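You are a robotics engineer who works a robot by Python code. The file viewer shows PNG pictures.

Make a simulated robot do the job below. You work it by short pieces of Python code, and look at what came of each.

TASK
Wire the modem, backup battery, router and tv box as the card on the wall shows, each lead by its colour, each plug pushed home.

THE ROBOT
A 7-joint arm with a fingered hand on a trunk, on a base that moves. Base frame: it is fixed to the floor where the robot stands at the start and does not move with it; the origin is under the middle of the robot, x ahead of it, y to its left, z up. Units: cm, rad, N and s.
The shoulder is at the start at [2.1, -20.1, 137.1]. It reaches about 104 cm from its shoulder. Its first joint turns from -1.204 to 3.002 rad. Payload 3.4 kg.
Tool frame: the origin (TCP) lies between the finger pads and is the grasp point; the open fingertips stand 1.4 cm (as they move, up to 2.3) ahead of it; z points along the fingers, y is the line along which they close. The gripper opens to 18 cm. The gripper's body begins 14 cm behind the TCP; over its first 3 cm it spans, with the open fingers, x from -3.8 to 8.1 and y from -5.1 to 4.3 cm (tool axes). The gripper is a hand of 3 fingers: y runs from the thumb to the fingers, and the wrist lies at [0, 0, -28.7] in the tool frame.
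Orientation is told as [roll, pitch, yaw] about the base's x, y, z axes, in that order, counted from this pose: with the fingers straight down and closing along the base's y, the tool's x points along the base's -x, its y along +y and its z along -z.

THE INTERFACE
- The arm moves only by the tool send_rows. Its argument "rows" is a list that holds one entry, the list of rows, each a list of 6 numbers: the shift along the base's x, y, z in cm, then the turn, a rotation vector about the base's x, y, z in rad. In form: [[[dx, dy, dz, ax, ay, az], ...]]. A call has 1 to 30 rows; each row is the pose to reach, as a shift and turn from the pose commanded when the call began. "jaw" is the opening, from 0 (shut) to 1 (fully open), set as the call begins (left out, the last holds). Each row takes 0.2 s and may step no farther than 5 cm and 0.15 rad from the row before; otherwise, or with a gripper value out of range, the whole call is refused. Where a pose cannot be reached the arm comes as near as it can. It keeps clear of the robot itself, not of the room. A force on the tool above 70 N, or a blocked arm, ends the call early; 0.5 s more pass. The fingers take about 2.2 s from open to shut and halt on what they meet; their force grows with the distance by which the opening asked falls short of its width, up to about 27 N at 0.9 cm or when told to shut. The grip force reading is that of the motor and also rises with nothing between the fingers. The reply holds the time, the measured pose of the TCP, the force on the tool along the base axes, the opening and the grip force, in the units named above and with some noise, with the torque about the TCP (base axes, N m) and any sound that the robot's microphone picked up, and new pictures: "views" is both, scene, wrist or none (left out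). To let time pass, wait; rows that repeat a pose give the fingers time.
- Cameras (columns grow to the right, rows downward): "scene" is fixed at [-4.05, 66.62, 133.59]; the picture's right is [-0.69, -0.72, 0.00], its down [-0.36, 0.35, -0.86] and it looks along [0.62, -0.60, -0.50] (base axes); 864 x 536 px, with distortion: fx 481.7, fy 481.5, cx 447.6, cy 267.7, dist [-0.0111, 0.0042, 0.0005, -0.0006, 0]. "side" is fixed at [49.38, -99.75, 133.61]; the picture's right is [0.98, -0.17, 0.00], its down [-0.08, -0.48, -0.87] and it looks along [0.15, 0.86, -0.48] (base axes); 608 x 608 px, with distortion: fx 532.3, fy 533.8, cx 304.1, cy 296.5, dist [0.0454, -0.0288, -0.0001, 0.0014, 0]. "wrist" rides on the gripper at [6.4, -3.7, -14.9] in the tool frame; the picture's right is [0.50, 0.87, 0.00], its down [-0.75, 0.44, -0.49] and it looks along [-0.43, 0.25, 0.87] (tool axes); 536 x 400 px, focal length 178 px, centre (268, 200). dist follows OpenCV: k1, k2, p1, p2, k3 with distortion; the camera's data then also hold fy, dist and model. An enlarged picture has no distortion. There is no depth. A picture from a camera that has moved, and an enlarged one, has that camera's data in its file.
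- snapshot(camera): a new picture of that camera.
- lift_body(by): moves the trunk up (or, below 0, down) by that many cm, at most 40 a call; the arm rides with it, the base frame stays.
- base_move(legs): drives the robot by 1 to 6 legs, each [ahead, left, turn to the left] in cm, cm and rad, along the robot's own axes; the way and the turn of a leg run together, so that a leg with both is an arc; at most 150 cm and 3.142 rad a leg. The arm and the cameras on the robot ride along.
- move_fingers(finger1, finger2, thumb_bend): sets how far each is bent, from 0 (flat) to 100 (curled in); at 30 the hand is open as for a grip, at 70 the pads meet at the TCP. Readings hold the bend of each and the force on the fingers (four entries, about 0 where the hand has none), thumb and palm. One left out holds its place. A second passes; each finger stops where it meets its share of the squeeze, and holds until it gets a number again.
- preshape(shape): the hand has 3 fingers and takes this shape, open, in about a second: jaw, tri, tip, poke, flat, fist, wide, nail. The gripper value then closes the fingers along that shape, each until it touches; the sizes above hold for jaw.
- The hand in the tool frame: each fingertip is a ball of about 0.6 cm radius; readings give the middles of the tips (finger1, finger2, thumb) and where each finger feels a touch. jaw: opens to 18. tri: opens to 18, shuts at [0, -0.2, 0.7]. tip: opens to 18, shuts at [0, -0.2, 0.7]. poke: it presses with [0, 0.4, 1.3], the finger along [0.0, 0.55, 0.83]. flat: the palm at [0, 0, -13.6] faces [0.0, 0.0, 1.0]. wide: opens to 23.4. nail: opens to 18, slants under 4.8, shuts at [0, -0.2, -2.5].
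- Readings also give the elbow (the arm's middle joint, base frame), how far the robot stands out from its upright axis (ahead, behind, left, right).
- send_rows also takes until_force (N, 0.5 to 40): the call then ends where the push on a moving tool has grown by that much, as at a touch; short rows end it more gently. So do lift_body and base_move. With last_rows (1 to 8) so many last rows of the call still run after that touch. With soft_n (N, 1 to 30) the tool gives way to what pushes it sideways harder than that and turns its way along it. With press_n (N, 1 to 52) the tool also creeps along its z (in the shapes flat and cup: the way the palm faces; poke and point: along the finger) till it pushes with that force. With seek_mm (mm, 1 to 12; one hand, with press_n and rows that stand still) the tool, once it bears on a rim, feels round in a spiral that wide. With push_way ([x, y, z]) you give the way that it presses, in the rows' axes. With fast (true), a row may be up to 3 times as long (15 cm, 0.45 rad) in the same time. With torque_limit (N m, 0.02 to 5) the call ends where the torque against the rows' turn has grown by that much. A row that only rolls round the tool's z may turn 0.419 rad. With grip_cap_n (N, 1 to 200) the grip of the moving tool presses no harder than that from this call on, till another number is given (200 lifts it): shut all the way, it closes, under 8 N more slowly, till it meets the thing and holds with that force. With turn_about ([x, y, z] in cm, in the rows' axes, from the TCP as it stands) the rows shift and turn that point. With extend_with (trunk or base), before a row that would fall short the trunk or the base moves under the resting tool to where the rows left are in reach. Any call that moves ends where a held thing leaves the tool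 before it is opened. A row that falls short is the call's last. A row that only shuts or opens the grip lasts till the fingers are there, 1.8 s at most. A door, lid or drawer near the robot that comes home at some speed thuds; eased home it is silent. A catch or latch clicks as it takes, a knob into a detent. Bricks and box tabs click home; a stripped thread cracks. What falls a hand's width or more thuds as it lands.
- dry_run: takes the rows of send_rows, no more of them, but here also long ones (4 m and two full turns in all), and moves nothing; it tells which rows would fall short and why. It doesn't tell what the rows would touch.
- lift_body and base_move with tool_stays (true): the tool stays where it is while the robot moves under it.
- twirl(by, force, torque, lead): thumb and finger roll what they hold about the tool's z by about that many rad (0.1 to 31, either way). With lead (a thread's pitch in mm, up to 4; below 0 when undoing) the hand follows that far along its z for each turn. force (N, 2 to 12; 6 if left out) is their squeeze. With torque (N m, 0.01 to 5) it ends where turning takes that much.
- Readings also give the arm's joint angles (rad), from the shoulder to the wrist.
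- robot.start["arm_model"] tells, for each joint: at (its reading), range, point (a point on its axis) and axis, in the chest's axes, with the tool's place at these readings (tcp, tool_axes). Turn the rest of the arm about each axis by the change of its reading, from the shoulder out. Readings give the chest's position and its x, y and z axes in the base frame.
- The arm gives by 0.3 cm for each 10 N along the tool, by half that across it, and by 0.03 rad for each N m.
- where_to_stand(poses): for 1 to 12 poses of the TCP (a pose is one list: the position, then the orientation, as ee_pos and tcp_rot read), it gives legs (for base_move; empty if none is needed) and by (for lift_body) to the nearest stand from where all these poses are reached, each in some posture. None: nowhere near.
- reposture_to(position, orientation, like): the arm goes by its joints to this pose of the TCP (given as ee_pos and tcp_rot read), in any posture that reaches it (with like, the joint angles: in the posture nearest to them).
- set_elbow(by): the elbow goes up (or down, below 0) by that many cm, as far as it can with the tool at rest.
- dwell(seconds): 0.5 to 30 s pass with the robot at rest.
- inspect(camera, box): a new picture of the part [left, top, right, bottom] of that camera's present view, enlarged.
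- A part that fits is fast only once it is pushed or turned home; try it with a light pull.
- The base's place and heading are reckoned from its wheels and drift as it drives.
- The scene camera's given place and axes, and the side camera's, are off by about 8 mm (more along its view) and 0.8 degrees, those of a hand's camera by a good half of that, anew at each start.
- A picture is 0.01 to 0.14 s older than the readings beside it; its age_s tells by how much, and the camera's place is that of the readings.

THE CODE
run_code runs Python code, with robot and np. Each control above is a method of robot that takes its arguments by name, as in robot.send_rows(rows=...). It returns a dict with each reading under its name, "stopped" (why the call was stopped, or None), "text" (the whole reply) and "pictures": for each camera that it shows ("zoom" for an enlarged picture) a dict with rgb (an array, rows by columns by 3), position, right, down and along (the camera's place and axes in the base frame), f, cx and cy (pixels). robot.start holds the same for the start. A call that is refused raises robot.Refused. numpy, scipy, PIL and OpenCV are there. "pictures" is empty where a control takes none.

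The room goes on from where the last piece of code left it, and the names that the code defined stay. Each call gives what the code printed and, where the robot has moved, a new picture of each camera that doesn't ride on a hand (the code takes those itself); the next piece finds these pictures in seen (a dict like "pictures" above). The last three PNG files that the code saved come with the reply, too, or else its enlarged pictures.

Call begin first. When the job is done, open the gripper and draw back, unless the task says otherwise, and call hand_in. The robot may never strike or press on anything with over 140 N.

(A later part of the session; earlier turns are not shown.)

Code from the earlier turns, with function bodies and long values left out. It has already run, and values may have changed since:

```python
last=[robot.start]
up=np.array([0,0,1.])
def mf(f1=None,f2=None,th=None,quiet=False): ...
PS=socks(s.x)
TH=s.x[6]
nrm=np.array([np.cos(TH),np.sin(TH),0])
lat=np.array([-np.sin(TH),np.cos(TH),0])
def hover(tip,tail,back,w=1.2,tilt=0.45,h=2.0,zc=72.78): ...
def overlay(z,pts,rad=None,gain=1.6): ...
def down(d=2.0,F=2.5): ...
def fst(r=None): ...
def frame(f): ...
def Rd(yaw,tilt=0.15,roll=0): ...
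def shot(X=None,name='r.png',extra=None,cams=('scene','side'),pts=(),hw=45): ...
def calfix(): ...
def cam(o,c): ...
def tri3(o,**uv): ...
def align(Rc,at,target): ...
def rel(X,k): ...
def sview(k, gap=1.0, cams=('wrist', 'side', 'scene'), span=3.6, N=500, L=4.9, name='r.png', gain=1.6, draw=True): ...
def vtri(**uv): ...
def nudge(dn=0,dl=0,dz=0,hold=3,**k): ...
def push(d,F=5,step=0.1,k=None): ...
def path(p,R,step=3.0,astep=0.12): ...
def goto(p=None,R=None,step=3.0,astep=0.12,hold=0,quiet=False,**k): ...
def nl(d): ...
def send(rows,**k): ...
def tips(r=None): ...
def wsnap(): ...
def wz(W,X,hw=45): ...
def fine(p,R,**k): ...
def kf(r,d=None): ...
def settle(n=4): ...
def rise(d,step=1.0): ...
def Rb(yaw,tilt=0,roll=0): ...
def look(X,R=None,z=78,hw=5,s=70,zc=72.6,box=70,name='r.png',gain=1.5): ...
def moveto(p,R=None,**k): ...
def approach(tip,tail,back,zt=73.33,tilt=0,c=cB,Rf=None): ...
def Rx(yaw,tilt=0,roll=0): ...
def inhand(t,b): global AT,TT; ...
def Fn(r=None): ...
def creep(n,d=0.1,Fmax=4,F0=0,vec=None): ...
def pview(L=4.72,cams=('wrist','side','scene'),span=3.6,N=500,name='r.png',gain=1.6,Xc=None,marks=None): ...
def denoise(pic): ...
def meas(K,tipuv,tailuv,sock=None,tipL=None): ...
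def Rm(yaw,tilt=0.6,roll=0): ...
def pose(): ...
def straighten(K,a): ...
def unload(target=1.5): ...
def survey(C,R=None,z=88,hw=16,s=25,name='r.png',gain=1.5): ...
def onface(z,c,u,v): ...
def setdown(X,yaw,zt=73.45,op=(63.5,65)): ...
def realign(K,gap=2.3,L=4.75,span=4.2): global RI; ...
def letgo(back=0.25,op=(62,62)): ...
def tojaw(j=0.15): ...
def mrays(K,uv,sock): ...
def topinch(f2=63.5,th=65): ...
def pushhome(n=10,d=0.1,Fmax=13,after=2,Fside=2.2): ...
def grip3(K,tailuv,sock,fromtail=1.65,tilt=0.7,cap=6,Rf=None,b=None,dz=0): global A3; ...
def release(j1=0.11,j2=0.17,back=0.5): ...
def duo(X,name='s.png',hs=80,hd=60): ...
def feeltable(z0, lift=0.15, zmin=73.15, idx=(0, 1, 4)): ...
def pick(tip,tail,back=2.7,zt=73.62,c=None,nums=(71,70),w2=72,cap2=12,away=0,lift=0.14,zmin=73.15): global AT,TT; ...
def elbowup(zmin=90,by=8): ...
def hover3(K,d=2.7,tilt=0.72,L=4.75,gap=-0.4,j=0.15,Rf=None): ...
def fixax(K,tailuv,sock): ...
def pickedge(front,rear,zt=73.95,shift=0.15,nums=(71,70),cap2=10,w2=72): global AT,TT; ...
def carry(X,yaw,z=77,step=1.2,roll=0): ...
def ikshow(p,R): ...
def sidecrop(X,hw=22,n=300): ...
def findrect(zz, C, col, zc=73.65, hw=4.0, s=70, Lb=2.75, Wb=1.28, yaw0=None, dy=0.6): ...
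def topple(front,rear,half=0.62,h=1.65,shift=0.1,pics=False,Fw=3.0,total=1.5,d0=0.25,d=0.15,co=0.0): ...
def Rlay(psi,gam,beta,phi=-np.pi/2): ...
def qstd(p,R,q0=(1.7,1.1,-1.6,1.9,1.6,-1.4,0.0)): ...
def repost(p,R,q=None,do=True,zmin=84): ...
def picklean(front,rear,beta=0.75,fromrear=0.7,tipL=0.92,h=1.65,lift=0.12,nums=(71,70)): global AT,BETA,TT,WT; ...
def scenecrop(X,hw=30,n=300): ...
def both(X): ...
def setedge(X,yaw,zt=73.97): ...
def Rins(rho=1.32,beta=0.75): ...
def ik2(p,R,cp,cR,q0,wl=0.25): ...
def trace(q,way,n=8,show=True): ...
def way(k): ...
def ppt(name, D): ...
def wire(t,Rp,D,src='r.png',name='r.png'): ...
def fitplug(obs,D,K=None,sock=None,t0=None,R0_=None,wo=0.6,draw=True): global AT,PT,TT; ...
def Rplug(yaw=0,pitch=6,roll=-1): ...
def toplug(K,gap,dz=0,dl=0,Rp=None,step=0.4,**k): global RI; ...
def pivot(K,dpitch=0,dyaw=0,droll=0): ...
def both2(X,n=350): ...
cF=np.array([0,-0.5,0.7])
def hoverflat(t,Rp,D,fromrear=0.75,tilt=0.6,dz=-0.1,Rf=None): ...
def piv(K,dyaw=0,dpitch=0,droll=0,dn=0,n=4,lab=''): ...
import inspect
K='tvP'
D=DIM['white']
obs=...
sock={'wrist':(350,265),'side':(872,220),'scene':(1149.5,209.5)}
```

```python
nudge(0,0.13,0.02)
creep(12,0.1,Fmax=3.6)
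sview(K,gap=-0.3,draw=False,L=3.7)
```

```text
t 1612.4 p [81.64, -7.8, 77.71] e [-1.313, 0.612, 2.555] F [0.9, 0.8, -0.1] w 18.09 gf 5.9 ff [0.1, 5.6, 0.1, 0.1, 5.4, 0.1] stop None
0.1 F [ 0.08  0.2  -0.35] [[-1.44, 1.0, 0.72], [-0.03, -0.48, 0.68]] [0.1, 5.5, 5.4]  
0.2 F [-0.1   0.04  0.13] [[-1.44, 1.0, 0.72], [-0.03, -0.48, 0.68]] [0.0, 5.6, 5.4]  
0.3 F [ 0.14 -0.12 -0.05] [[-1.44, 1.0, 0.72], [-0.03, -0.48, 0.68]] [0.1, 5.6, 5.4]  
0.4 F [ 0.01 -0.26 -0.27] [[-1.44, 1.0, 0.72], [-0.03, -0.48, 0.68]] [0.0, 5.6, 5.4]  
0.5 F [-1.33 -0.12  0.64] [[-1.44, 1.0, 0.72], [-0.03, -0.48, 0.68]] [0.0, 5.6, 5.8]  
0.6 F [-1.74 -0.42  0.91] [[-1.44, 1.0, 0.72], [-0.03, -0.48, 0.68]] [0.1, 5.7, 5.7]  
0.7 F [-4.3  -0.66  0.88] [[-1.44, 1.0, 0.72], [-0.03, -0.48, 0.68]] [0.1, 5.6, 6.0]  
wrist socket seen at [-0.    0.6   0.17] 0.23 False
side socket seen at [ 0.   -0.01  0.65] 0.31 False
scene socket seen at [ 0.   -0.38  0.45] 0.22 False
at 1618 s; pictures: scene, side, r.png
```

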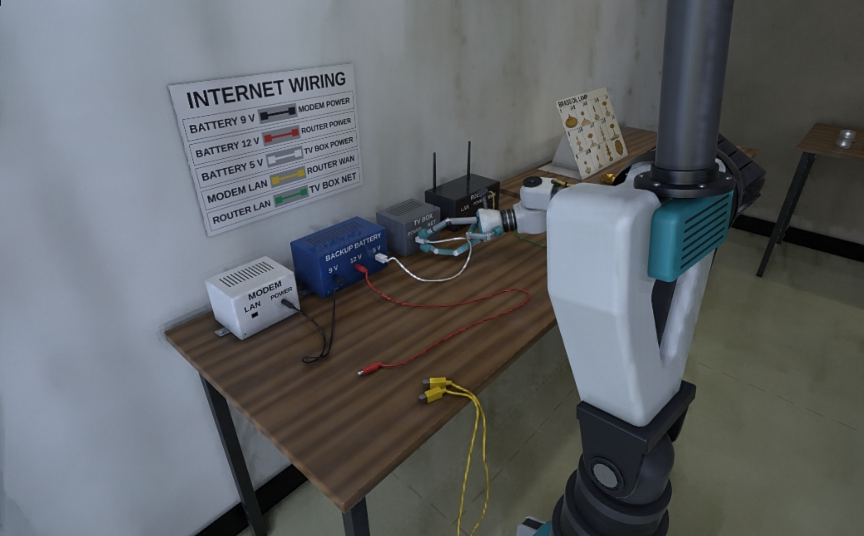

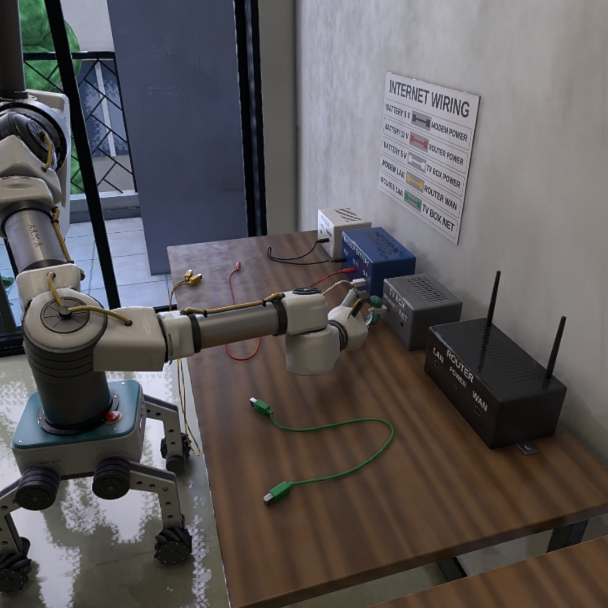

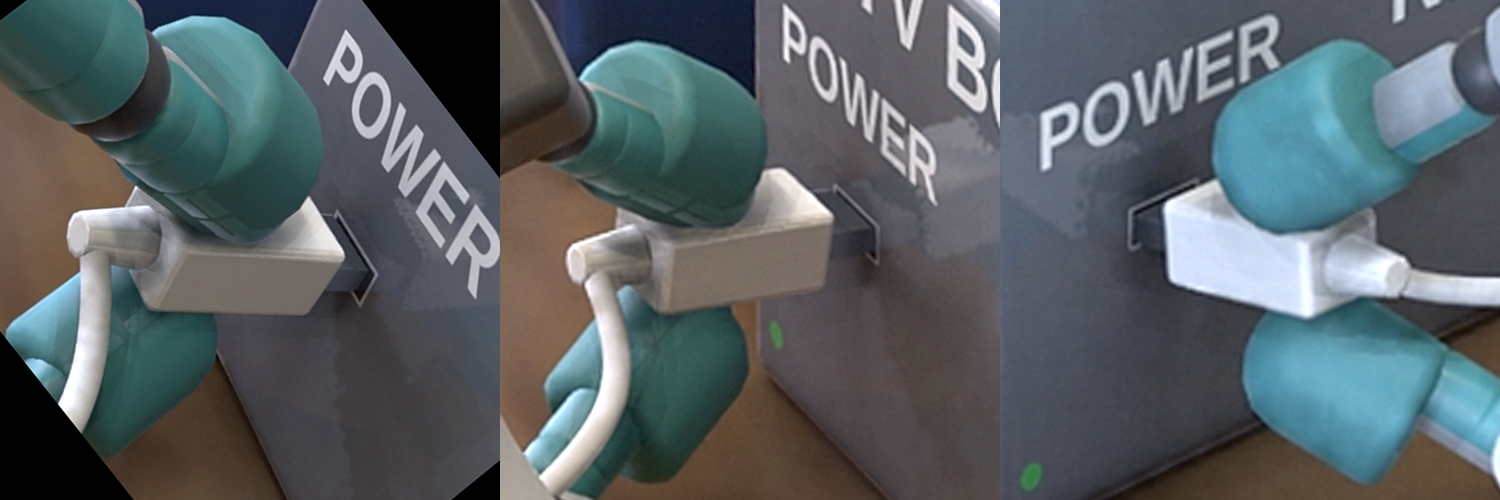

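```python
for dp in (-1.5,-1.5):
    piv(K,0,dp,0);fst()
creep(3,0.07,Fmax=5.5)
sview(K,gap=-0.3,draw=False,L=3.7)
```

```text
(0, -1.5, 0, 0) [-3.17 -1.17  0.22]  
   [100.0, 65.0, 71.0] [[-2.66, -1.29, -18.74], [-1.54, 1.02, 0.81], [-0.03, -0.48, 0.68]] [0.1, 5.6, 0.0, 0.1, 5.4, 0.0] [None, [-1.22, 0.68, 0.74], [-0.32, -0.2, 0.71]] F [-3.9, -2.4, 0.1] [82.11, -7.78, 77.69]
 (0, -1.5, 0, 0) [-3.38 -0.41  0.46]  
   [100.0, 65.0, 71.0] [[-2.66, -1.29, -18.74], [-1.54, 1.02, 0.81], [-0.03, -0.48, 0.68]] [0.0, 5.4, 0.1, 0.0, 5.7, 0.1] [None, [-1.2, 0.76, 0.78], [-0.38, -0.2, 0.72]] F [-3.5, -0.7, 0.5] [82.13, -7.87, 77.42]
0.07 F [-3.94 -0.96  0.31] [[-1.54, 1.02, 0.81], [-0.03, -0.48, 0.68]] [0.0, 5.6, 5.7]  
0.14 F [-4.21 -0.98  0.77] [[-1.54, 1.02, 0.81], [-0.03, -0.48, 0.68]] [0.0, 5.6, 5.7]  
0.21 F [-5.85 -1.19  0.56] [[-1.48, 0.96, 0.91], [-0.03, -0.48, 0.68]] [0.1, 5.7, 5.8]  
wrist socket seen at [-0.    0.47  0.18] 0.23 False
side socket seen at [ 0.   -0.54  0.  ] 0.23 False
scene socket seen at [-0.   -0.29  0.57] 0.22 False
at 1623 s; pictures: scene, side, r.png
```

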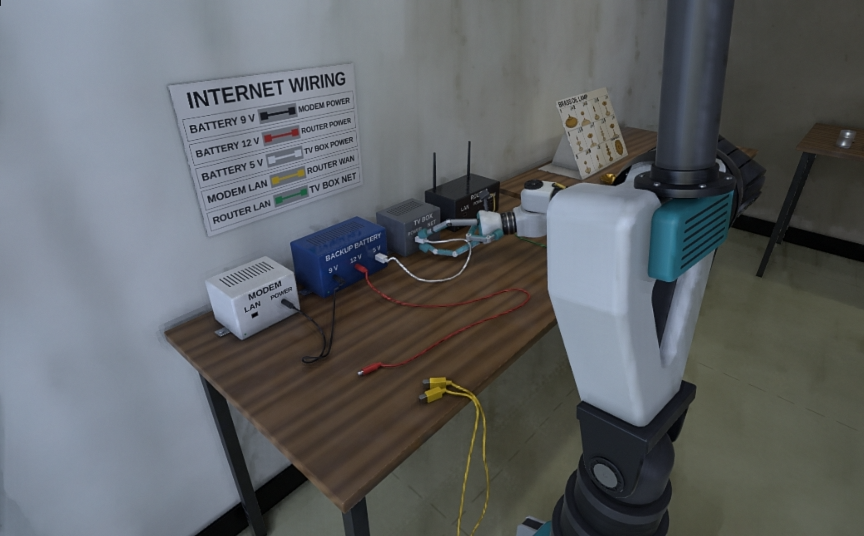

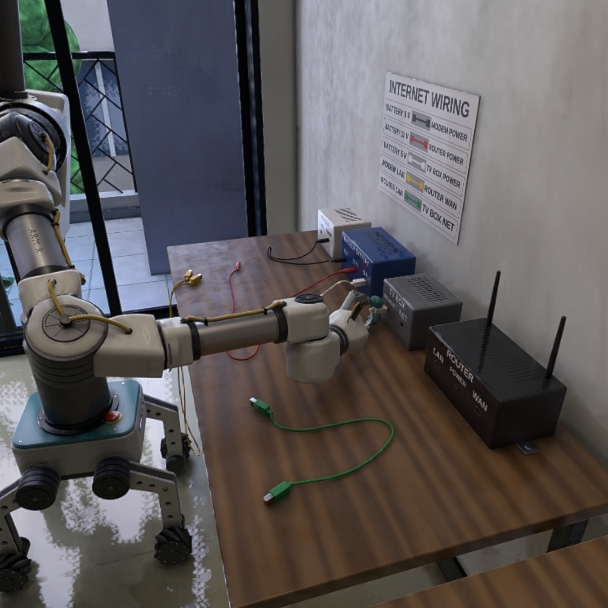

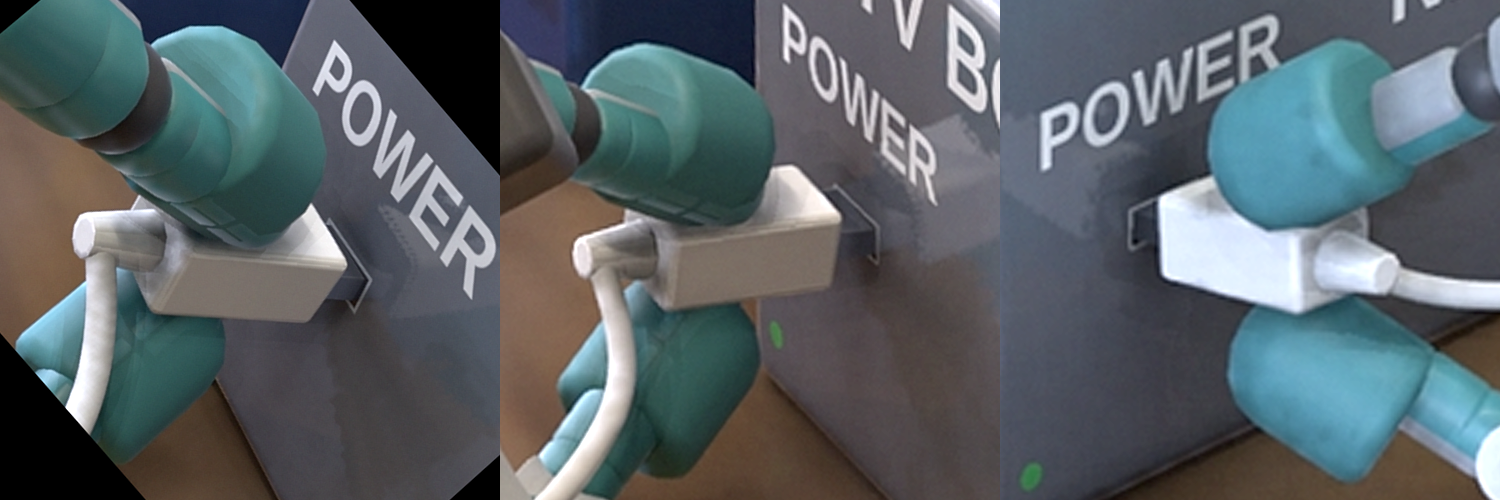

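```python
obs={'wrist':dict(frt=(346,263),frb=(308,322),rrb=(155,313),rrt=(187,246),flt=(308,203)),
'side':dict(frt=(841,213),frb=(831,287),rrb=(667,308),rrt=(674,234),flt=(795,166)),
'scene':dict(flt=(1158,198),flb=(1163,276),rlb=(1302,312),rlt=(1297,239))}
sock={'wrist':(342,265.5),'side':(857,223.5),'scene':(1164,214)}
t,Rp=fitplug(obs,D,K,sock=sock)
```

```text
tip [0.24 0.   0.03] yaw,pitch(down+),roll(left up+) [0.46 6.69 0.38] rms 2.2 offs [-0.  0.  0. -0.  0.  0.]
in hand TT [0.7  0.91 2.9 ] a [0.53 0.39 0.76] n [ 0.67 -0.74 -0.09]
at 1623 s; pictures: w.png
```

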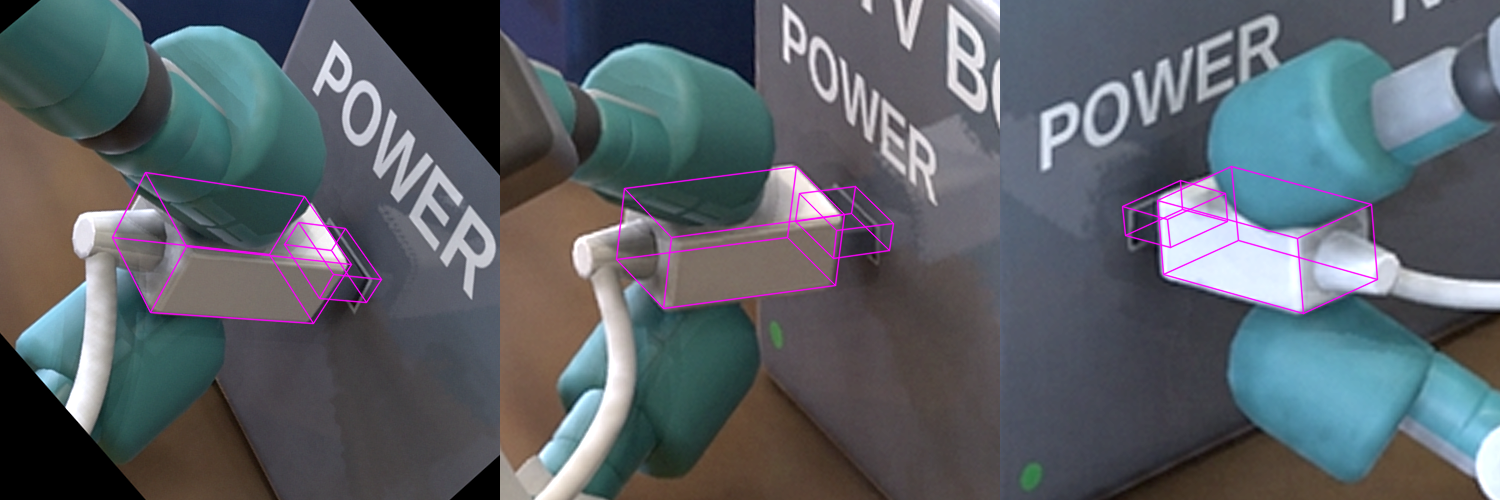

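```python
for i in range(2):
    nudge(0,0,-0.1);print(Fn());fst()
creep(3,0.07,Fmax=5.5)
sview(K,gap=-0.3,draw=False,L=3.7)
```

```text
t 1623.7 p [82.27, -7.79, 77.56] e [-1.357, 0.648, 2.537] F [-4.9, -1.9, 1.2] w 18.1 gf 6.1 ff [0.1, 5.5, 0.0, 0.0, 6.0, 0.0] stop None
[-5.22 -1.05  1.1 ]
   [100.0, 65.0, 71.0] [[-2.66, -1.29, -18.74], [-1.48, 0.96, 0.91], [-0.03, -0.48, 0.68]] [0.1, 5.5, 0.0, 0.0, 6.0, 0.0] [None, [-1.22, 0.79, 0.78], [-0.31, -0.14, 0.74]] F [-4.9, -1.9, 1.2] [82.27, -7.79, 77.56]
t 1624.6 p [82.33, -7.83, 77.4] e [-1.357, 0.648, 2.537] F [-4.6, -1.7, 2.6] w 18.1 gf 5.9 ff [0.0, 5.3, 0.0, 0.0, 6.4, 0.0] stop None
[-5.31 -1.34  1.25]
   [100.0, 65.0, 71.0] [[-2.66, -1.29, -18.74], [-1.58, 0.99, 0.8], [-0.03, -0.48, 0.68]] [0.0, 5.3, 0.0, 0.0, 6.4, 0.0] [None, [-1.19, 0.75, 0.7], [-0.33, -0.2, 0.69]] F [-4.6, -1.7, 2.6] [82.33, -7.83, 77.4]
0.07 F [-6.11 -0.87  1.75] [[-1.58, 0.99, 0.8], [-0.03, -0.48, 0.68]] [0.0, 5.4, 6.3]  
wrist socket seen at [0.   0.38 0.13] 0.22 False
side socket seen at [-0.   -0.04  0.65] 0.34 False
scene socket seen at [ 0.   -0.23  0.49] 0.21 False
at 1626 s; pictures: scene, side, r.png
```

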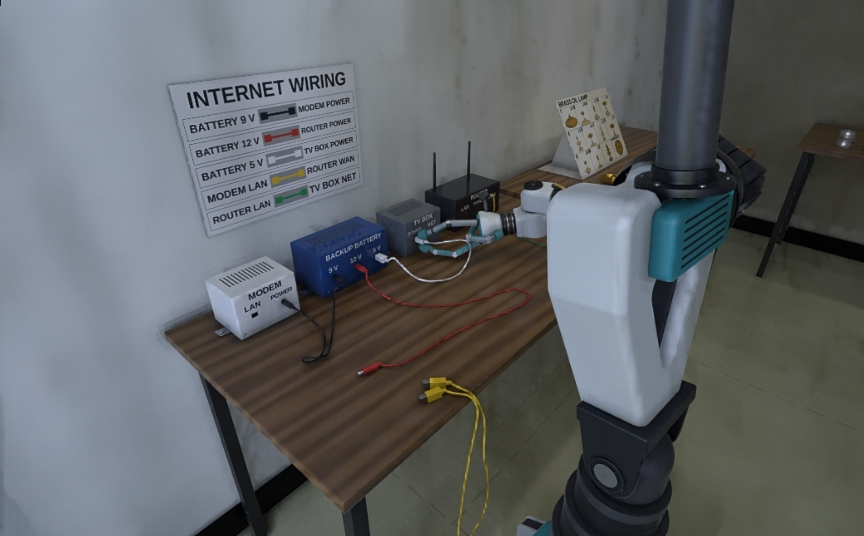

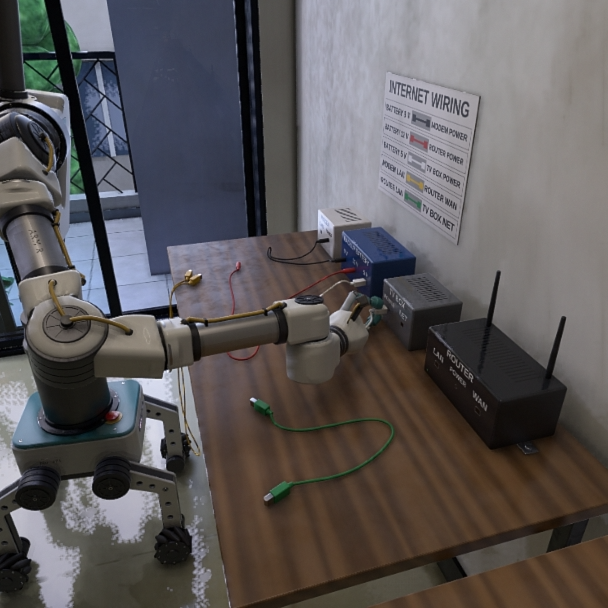

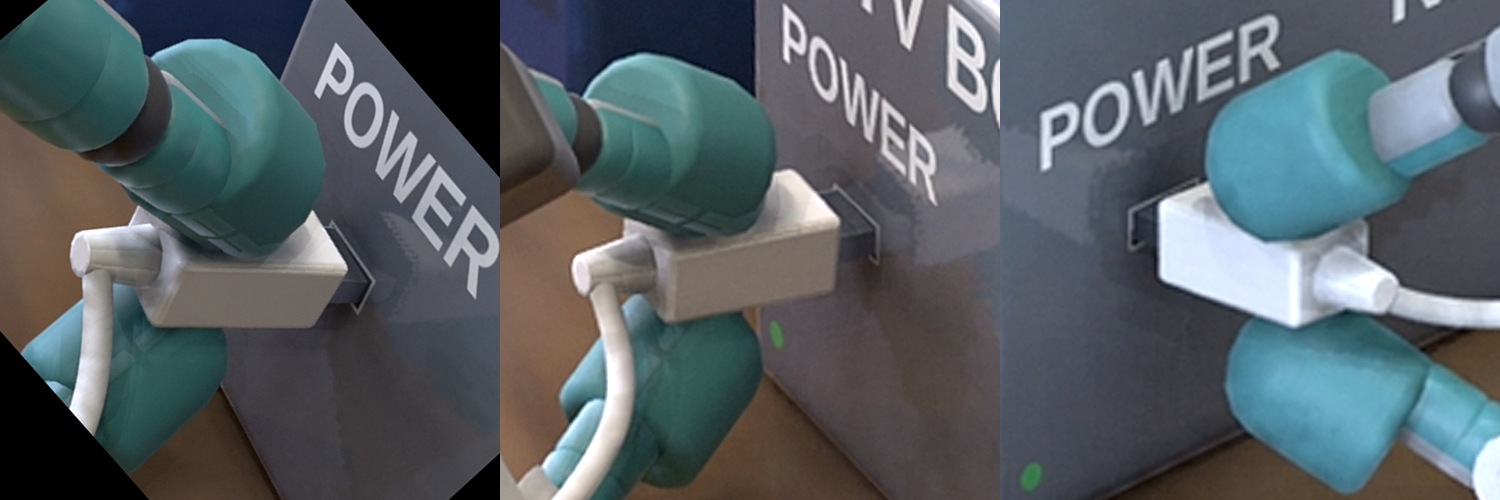

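```python
def wig(dn=0,dl=0,dz=0,n=4):
    d=dn*nrm+dl*lat+dz*up;r=send([list(map(float,np.r_[d,0,0,0]))]*n);snd=[l for l in r['text'].split('\n') if 'heard' in l]
    print((dn,dl,dz),Fn(),[r['finger forces'][j] for j in (0,1,4)],r['stopped'] or '',snd or '');return bool(snd)
wig(0,-0.1,0);wig(0,-0.1,0);wig(0,0.1,0);wig(0,0,-0.08);wig(0,0,0.12)
piv(K,0,0,2);piv(K,0,0,-2);piv(K,0,0,-2);piv(K,0,0,2)
sview(K,gap=-0.3,draw=False,L=3.7)
```

```text
(0, -0.1, 0) [-5.93 -0.97  1.42] [0.1, 5.4, 6.2]  
(0, -0.1, 0) [-4.76 -0.89  0.94] [0.0, 5.5, 6.1]  
(0, 0.1, 0) [-4.12 -0.43  0.94] [0.1, 5.3, 6.4]  
(0, 0, -0.08) [-4.84 -0.78  1.06] [0.1, 5.4, 6.3]  
(0, 0, 0.12) [-5.56 -0.67  1.01] [0.1, 5.4, 6.4]  
 (0, 0, 2, 0) [-6.28 -0.91  0.95]  
 (0, 0, -2, 0) [-4.96 -1.16  0.91]  
 (0, 0, -2, 0) [-5.2  -0.58  0.61]  
 (0, 0, 2, 0) [-3.96 -1.28  0.13]  
wrist socket seen at [0.   0.27 0.2 ] 0.23 False
side socket seen at [-0.   -0.07  0.66] 0.26 False
scene socket seen at [ 0.   -0.24  0.49] 0.22 False
at 1635 s; pictures: scene, side, r.png
```

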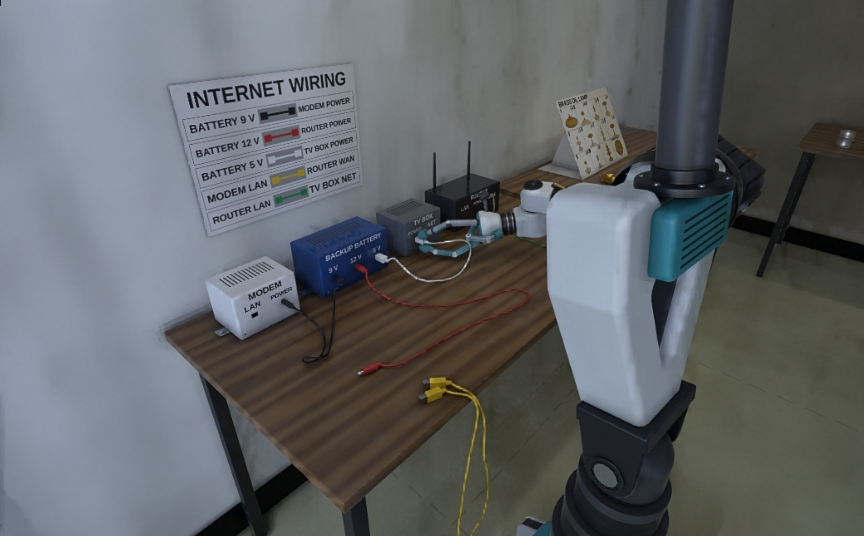

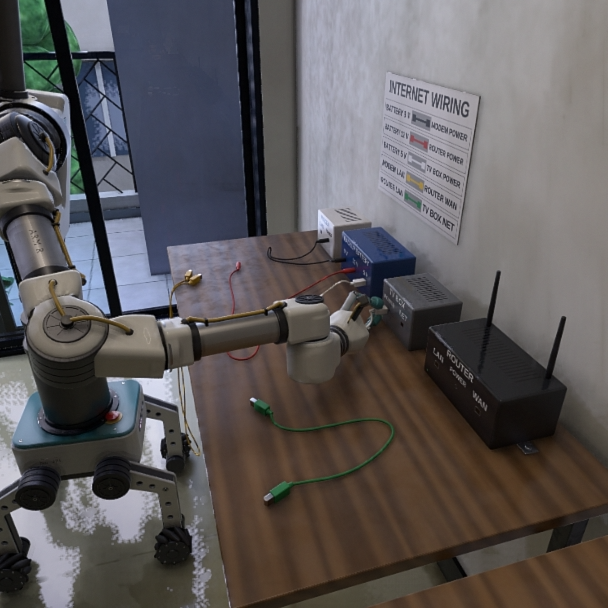

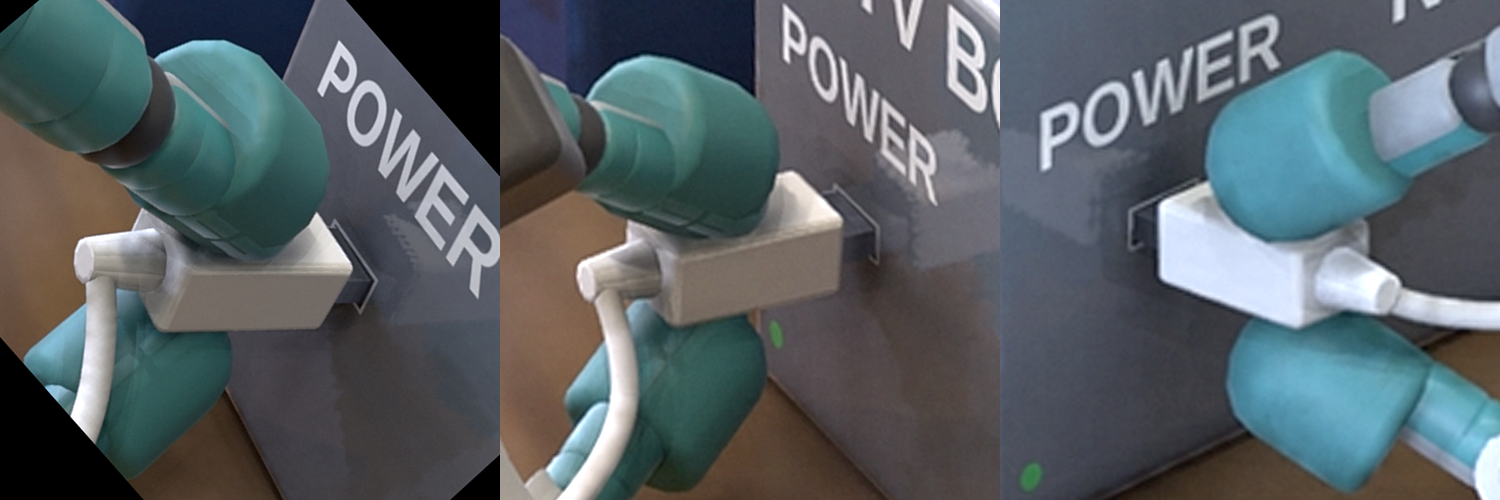

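```python
creep(3,0.07,Fmax=6.8)
piv(K,0,0,2);piv(K,0,0,-2);wig(0,-0.1,0);wig(0,0.1,0);piv(K,0,0,-2);piv(K,0,0,2)
sview(K,gap=-0.3,draw=False,L=3.7)
```

```text
0.07 F [-4.9  -1.03  0.77] [[-1.42, 1.01, 0.77], [-0.03, -0.48, 0.68]] [0.1, 5.3, 5.9]  
0.14 F [-6.09 -1.32  0.71] [[-1.42, 1.01, 0.77], [-0.03, -0.48, 0.68]] [0.1, 5.3, 6.1]  
0.21 F [-6.83 -1.16  0.99] [[-1.42, 1.01, 0.77], [-0.03, -0.48, 0.68]] [0.0, 5.5, 5.9]  
 (0, 0, 2, 0) [-6.19 -1.17  0.54]  
 (0, 0, -2, 0) [-5.12 -0.99  0.6 ]  
(0, -0.1, 0) [-4.76 -0.85  0.03] [0.1, 5.6, 5.5]  
(0, 0.1, 0) [-4.89 -0.72  0.07] [0.0, 5.6, 5.5]  
 (0, 0, -2, 0) [-3.5  -0.61  0.62]  
 (0, 0, 2, 0) [-5.23 -1.13  0.54]  
wrist socket seen at [-0.    0.12  0.23] 0.24 False
side socket seen at [ 0.   -0.6   0.65] 0.21 False
scene socket seen at [0.   0.   0.52] 0.21 False
at 1644 s; pictures: scene, side, r.png
```

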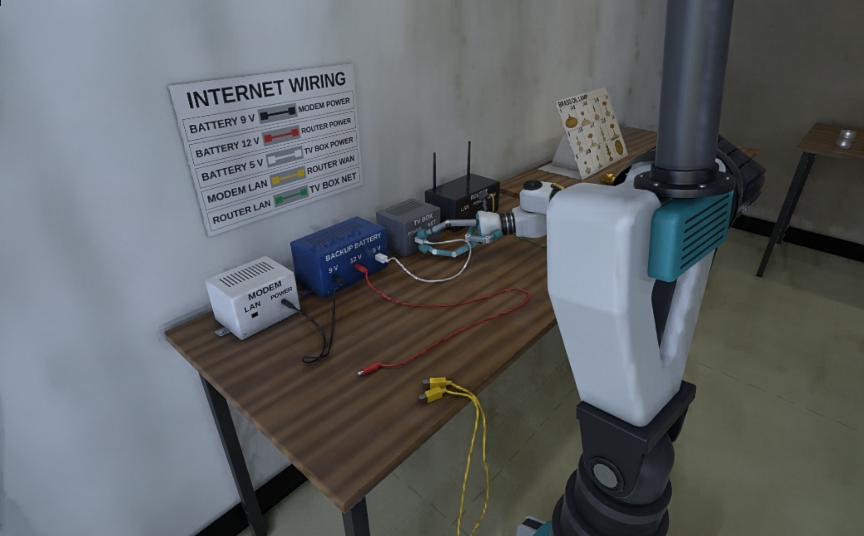

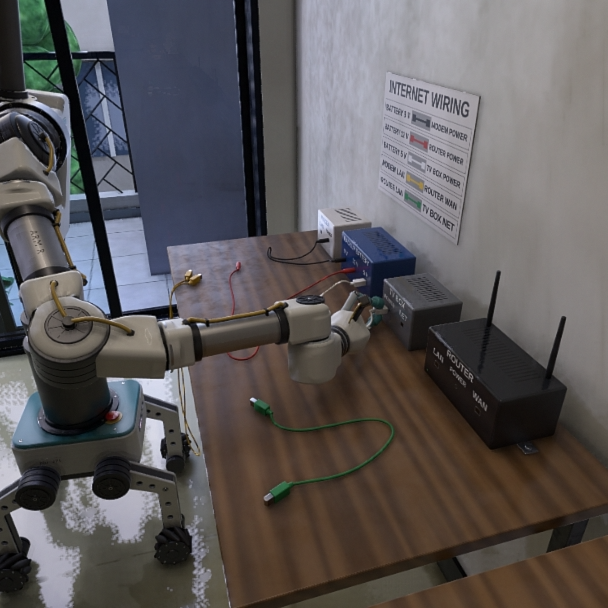

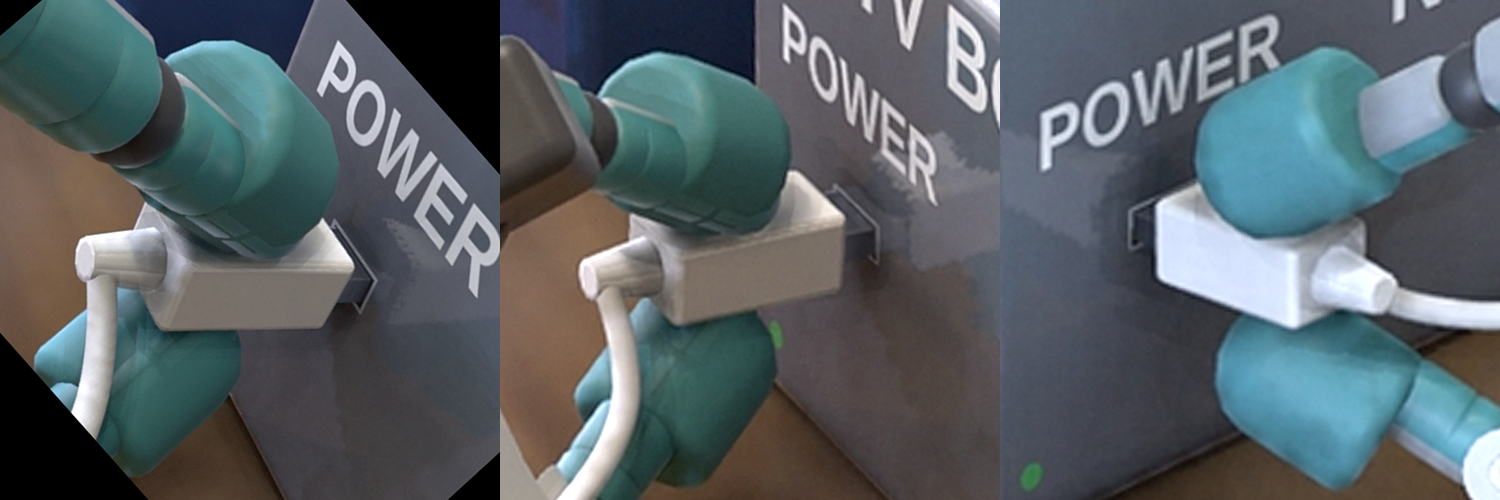

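```python
unload(-1.0)
send([[0]*6]*2,grip_cap_n=6)
mf(None,65.5,69.5);mf(None,64,68)
sview(K,gap=-0.3,draw=False,L=3.7)
```

```text
backed 0.3 [-0.71 -0.25 -0.29] None
[100.0, 65.0, 69.0] [[-2.66, -1.29, -18.74], [-1.46, 0.9, 0.76], [-0.04, -0.89, 0.72]] [0.0, 1.0, 0.0, 0.0, 1.0, 0.0] 18.17 1.0 None
[100.0, 64.0, 68.0] [[-2.66, -1.29, -18.74], [-1.77, 1.05, 0.85], [0.02, -1.08, 0.74]] [0.0, 0.1, 0.0, 0.0, 0.0, 0.0] 18.17 0.0 None
wrist socket seen at [-0.    0.6   0.11] 0.25 False
side socket seen at [ 0.  -0.6 -0. ] 0.23 False
scene socket seen at [0.   0.01 0.62] 0.28 False
at 1650 s; pictures: scene, side, r.png
```

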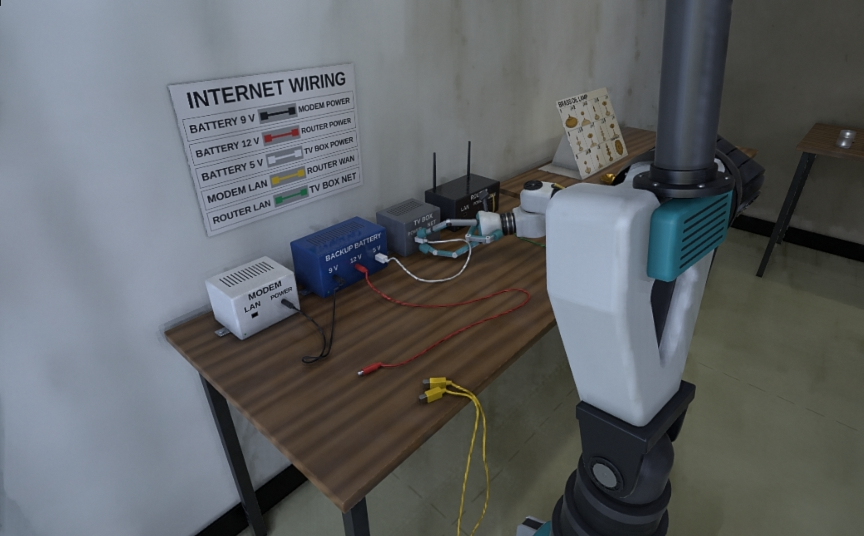

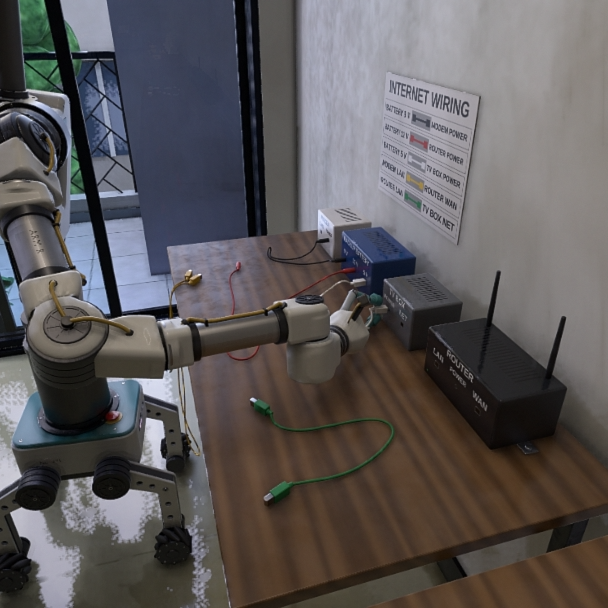

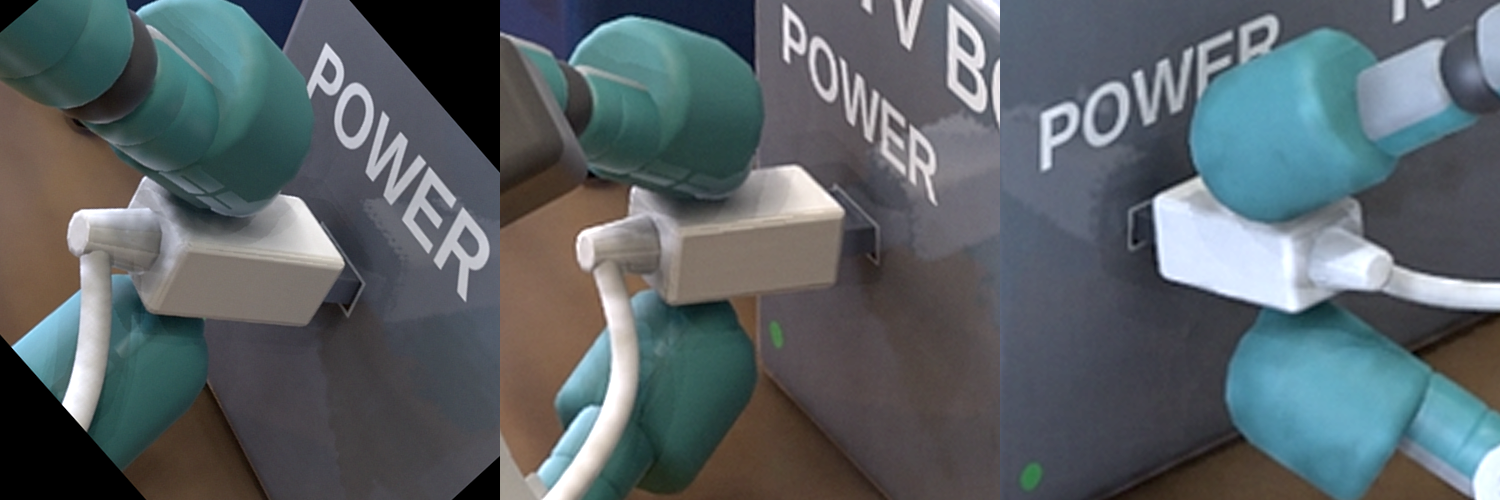

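```python
mf(None,63.5,66)
moveto(pose()[0]-1.6*lat+[0,0,0.1],None,step=0.4);fst()
moveto(pose()[0]-2.6*lat+[0,0,0.7],None,step=0.5);fst()
duo(pose()[0]-4*pose()[1][:,2],hs=70,hd=70)
sview(K,gap=-0.3,draw=False,L=3.7)
```

```text
[100.0, 63.0, 66.0] [[-2.66, -1.29, -18.74], [-1.97, 1.17, 0.75], [0.03, -1.42, 0.69]] [0.0, 0.0, 0.0, 0.0, 0.0, 0.0] 18.18 0.0 None
t 1652.4 p [82.64, -9.33, 77.53] e [-1.357, 0.651, 2.537] F [0.5, 0.2, 0.4] w 18.18 gf 0.0 ff [0.1, 0.1, 0.1, 0.0, 0.1, 0.0] stop None
   [100.0, 63.0, 66.0] [[-2.66, -1.29, -18.74], [-1.97, 1.17, 0.75], [0.03, -1.42, 0.69]] [0.1, 0.1, 0.1, 0.0, 0.1, 0.0] None F [0.5, 0.2, 0.4] [82.64, -9.33, 77.53]
t 1654.0 p [82.93, -11.89, 78.31] e [-1.357, 0.651, 2.537] F [-0.5, -0.8, 0.2] w 18.18 gf 0.1 ff [0.1, 0.0, 0.0, 0.0, 0.0, 0.1] stop None
   [100.0, 63.0, 66.0] [[-2.66, -1.29, -18.74], [-1.97, 1.17, 0.75], [0.03, -1.42, 0.69]] [0.1, 0.0, 0.0, 0.0, 0.0, 0.1] None F [-0.5, -0.8, 0.2] [82.93, -11.89, 78.31]
wrist socket seen at [-0.    0.39 -0.51] 0.04 False
side socket seen at [-0.   -0.02 -0.  ] 0.23 False
scene socket seen at [-0.   -0.5   0.61] 0.23 False
at 1654 s; pictures: scene, side, s.png, r.png
```

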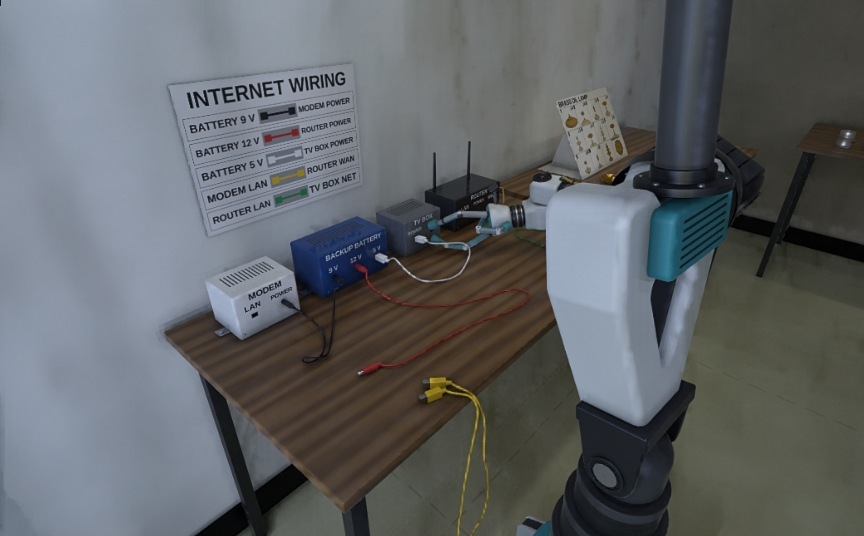

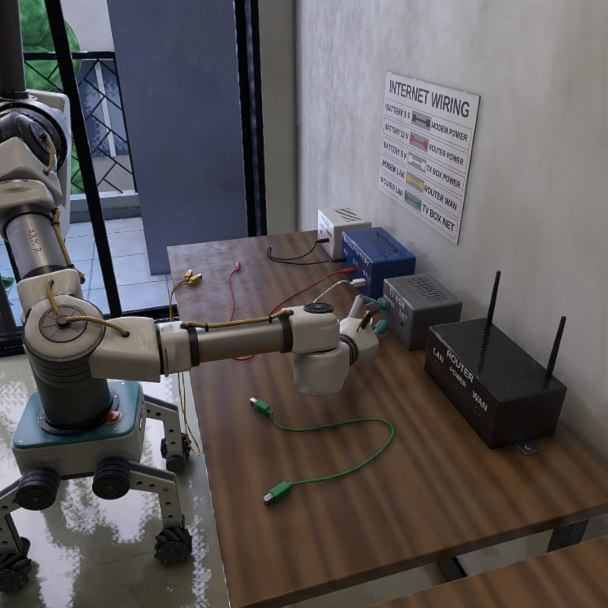

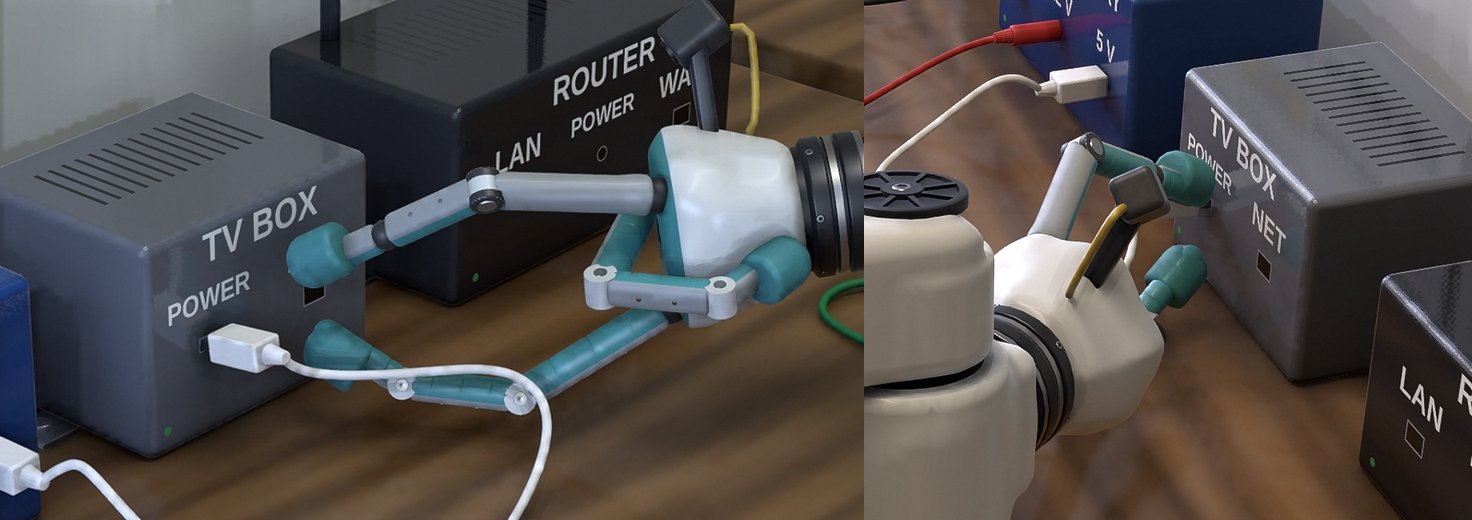

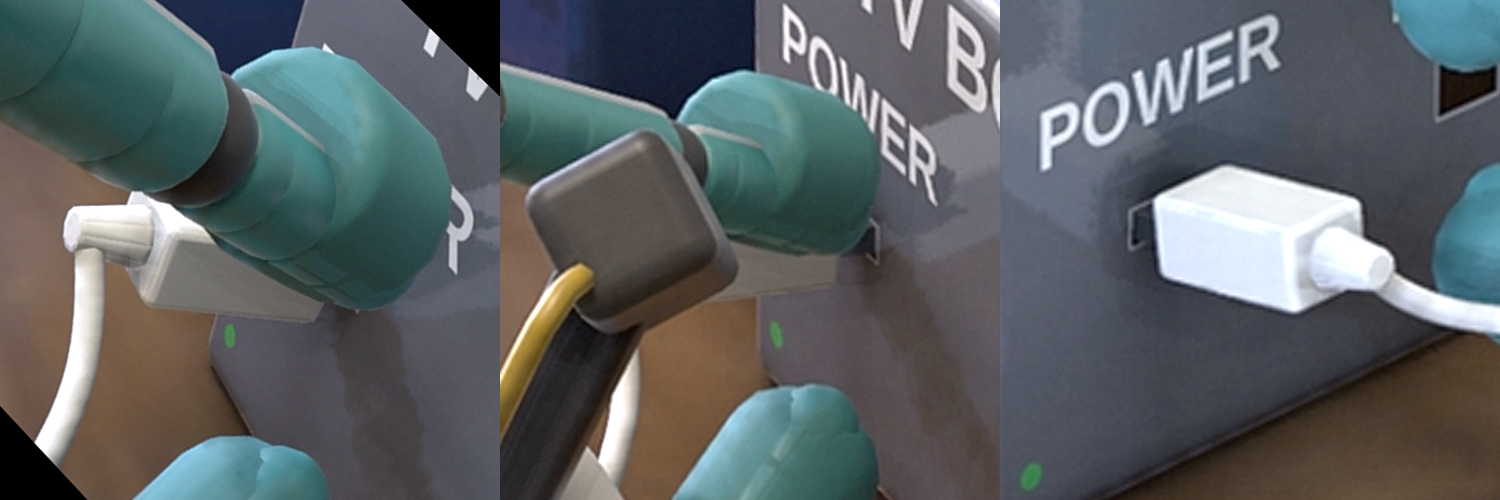

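```python
moveto(pose()[0]-4*lat+[0,0,1.0],None,step=0.8);fst()
rise(9,step=1.5)
moveto(np.array([74,-10,90.]),Rb(0.9,0.8),step=2,astep=0.1);print(last[0]['joint angles'],last[0]['elbow'])
moveto(np.array([74,-8,90.]),Rm(TH,0.75),step=2,astep=0.1);print(last[0]['joint angles'],last[0]['elbow'])
tojaw(0.2)
R=Rm(TH,0.78);G=PS[K]-2.75*nrm
moveto(G-R@cF+[0,0,7]-4*nrm,R);settle(2);moveto(G-R@cF+[0,0,3.4]-0.8*nrm,R,step=1);print(last[0]['joint angles'],last[0]['elbow'])
sview(K,gap=-0.3,draw=False,L=3.7)
```

```text
t 1656.2 p [83.44, -15.97, 79.08] e [-1.357, 0.651, 2.537] F [0.7, 0.3, 0.2] w 18.18 gf 0.1 ff [0.0, 0.1, 0.0, 0.0, 0.0, 0.0] stop None
   [100.0, 63.0, 66.0] [[-2.66, -1.29, -18.74], [-1.97, 1.17, 0.75], [0.03, -1.42, 0.69]] [0.0, 0.1, 0.0, 0.0, 0.0, 0.0] None F [0.7, 0.3, 0.2] [83.44, -15.97, 79.08]
t 1662.0 p [74.19, -9.79, 90.08] e [0.453, 0.69, -1.586] F [0.4, -0.8, -0.4] w 18.18 gf 0.0 ff [0.1, 0.0, 0.0, 0.0, 0.0, 0.0] stop None
[0.962, 1.333, -0.695, 2.053, 1.709, -0.983, 0.759] [26.89, -38.34, 105.74]
t 1667.6 p [74.31, -7.84, 89.94] e [0.003, -0.749, 0.109] F [-0.1, -0.1, -0.4] w 18.18 gf 0.0 ff [0.1, 0.1, 0.0, 0.0, 0.0, 0.0] stop None
[1.162, 1.232, -1.079, 2.393, 0.768, -1.271, -0.511] [31.17, -36.98, 104.25]
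   [62.0, 62.0, 62.0] [[2.11, 1.27, 0.72], [-1.99, 1.26, 0.73], [-0.07, -2.36, 0.77]] [0.0, 0.1, 0.1, 0.1, 0.1, 0.0] None F [0.0, -0.2, -0.1] [74.2, -7.93, 90.0]
t 1673.6 p [77.55, -6.88, 84.22] e [-0.004, -0.779, 0.104] F [0.0, 0.0, -0.3] w 3.47 gf 0.1 ff [0.1, 0.0, 0.1, 0.0, 0.0, 0.0] stop None
t 1676.3 p [80.97, -6.38, 80.46] e [-0.008, -0.784, 0.119] F [0.9, 1.0, 0.4] w 3.47 gf 0.2 ff [0.0, 0.0, 0.0, 0.0, 0.0, 0.0] stop None
[1.028, 1.058, -1.162, 2.136, 0.51, -1.112, -0.515] [34.62, -33.46, 98.56]
wrist socket seen at [-0.    0.    0.63] 0.35 False
side socket seen at [ 0.  -0.6 -0. ] 0.23 False
scene socket seen at [-0.   -0.49  0.61] 0.21 False
at 1677 s; pictures: scene, side, r.png
```

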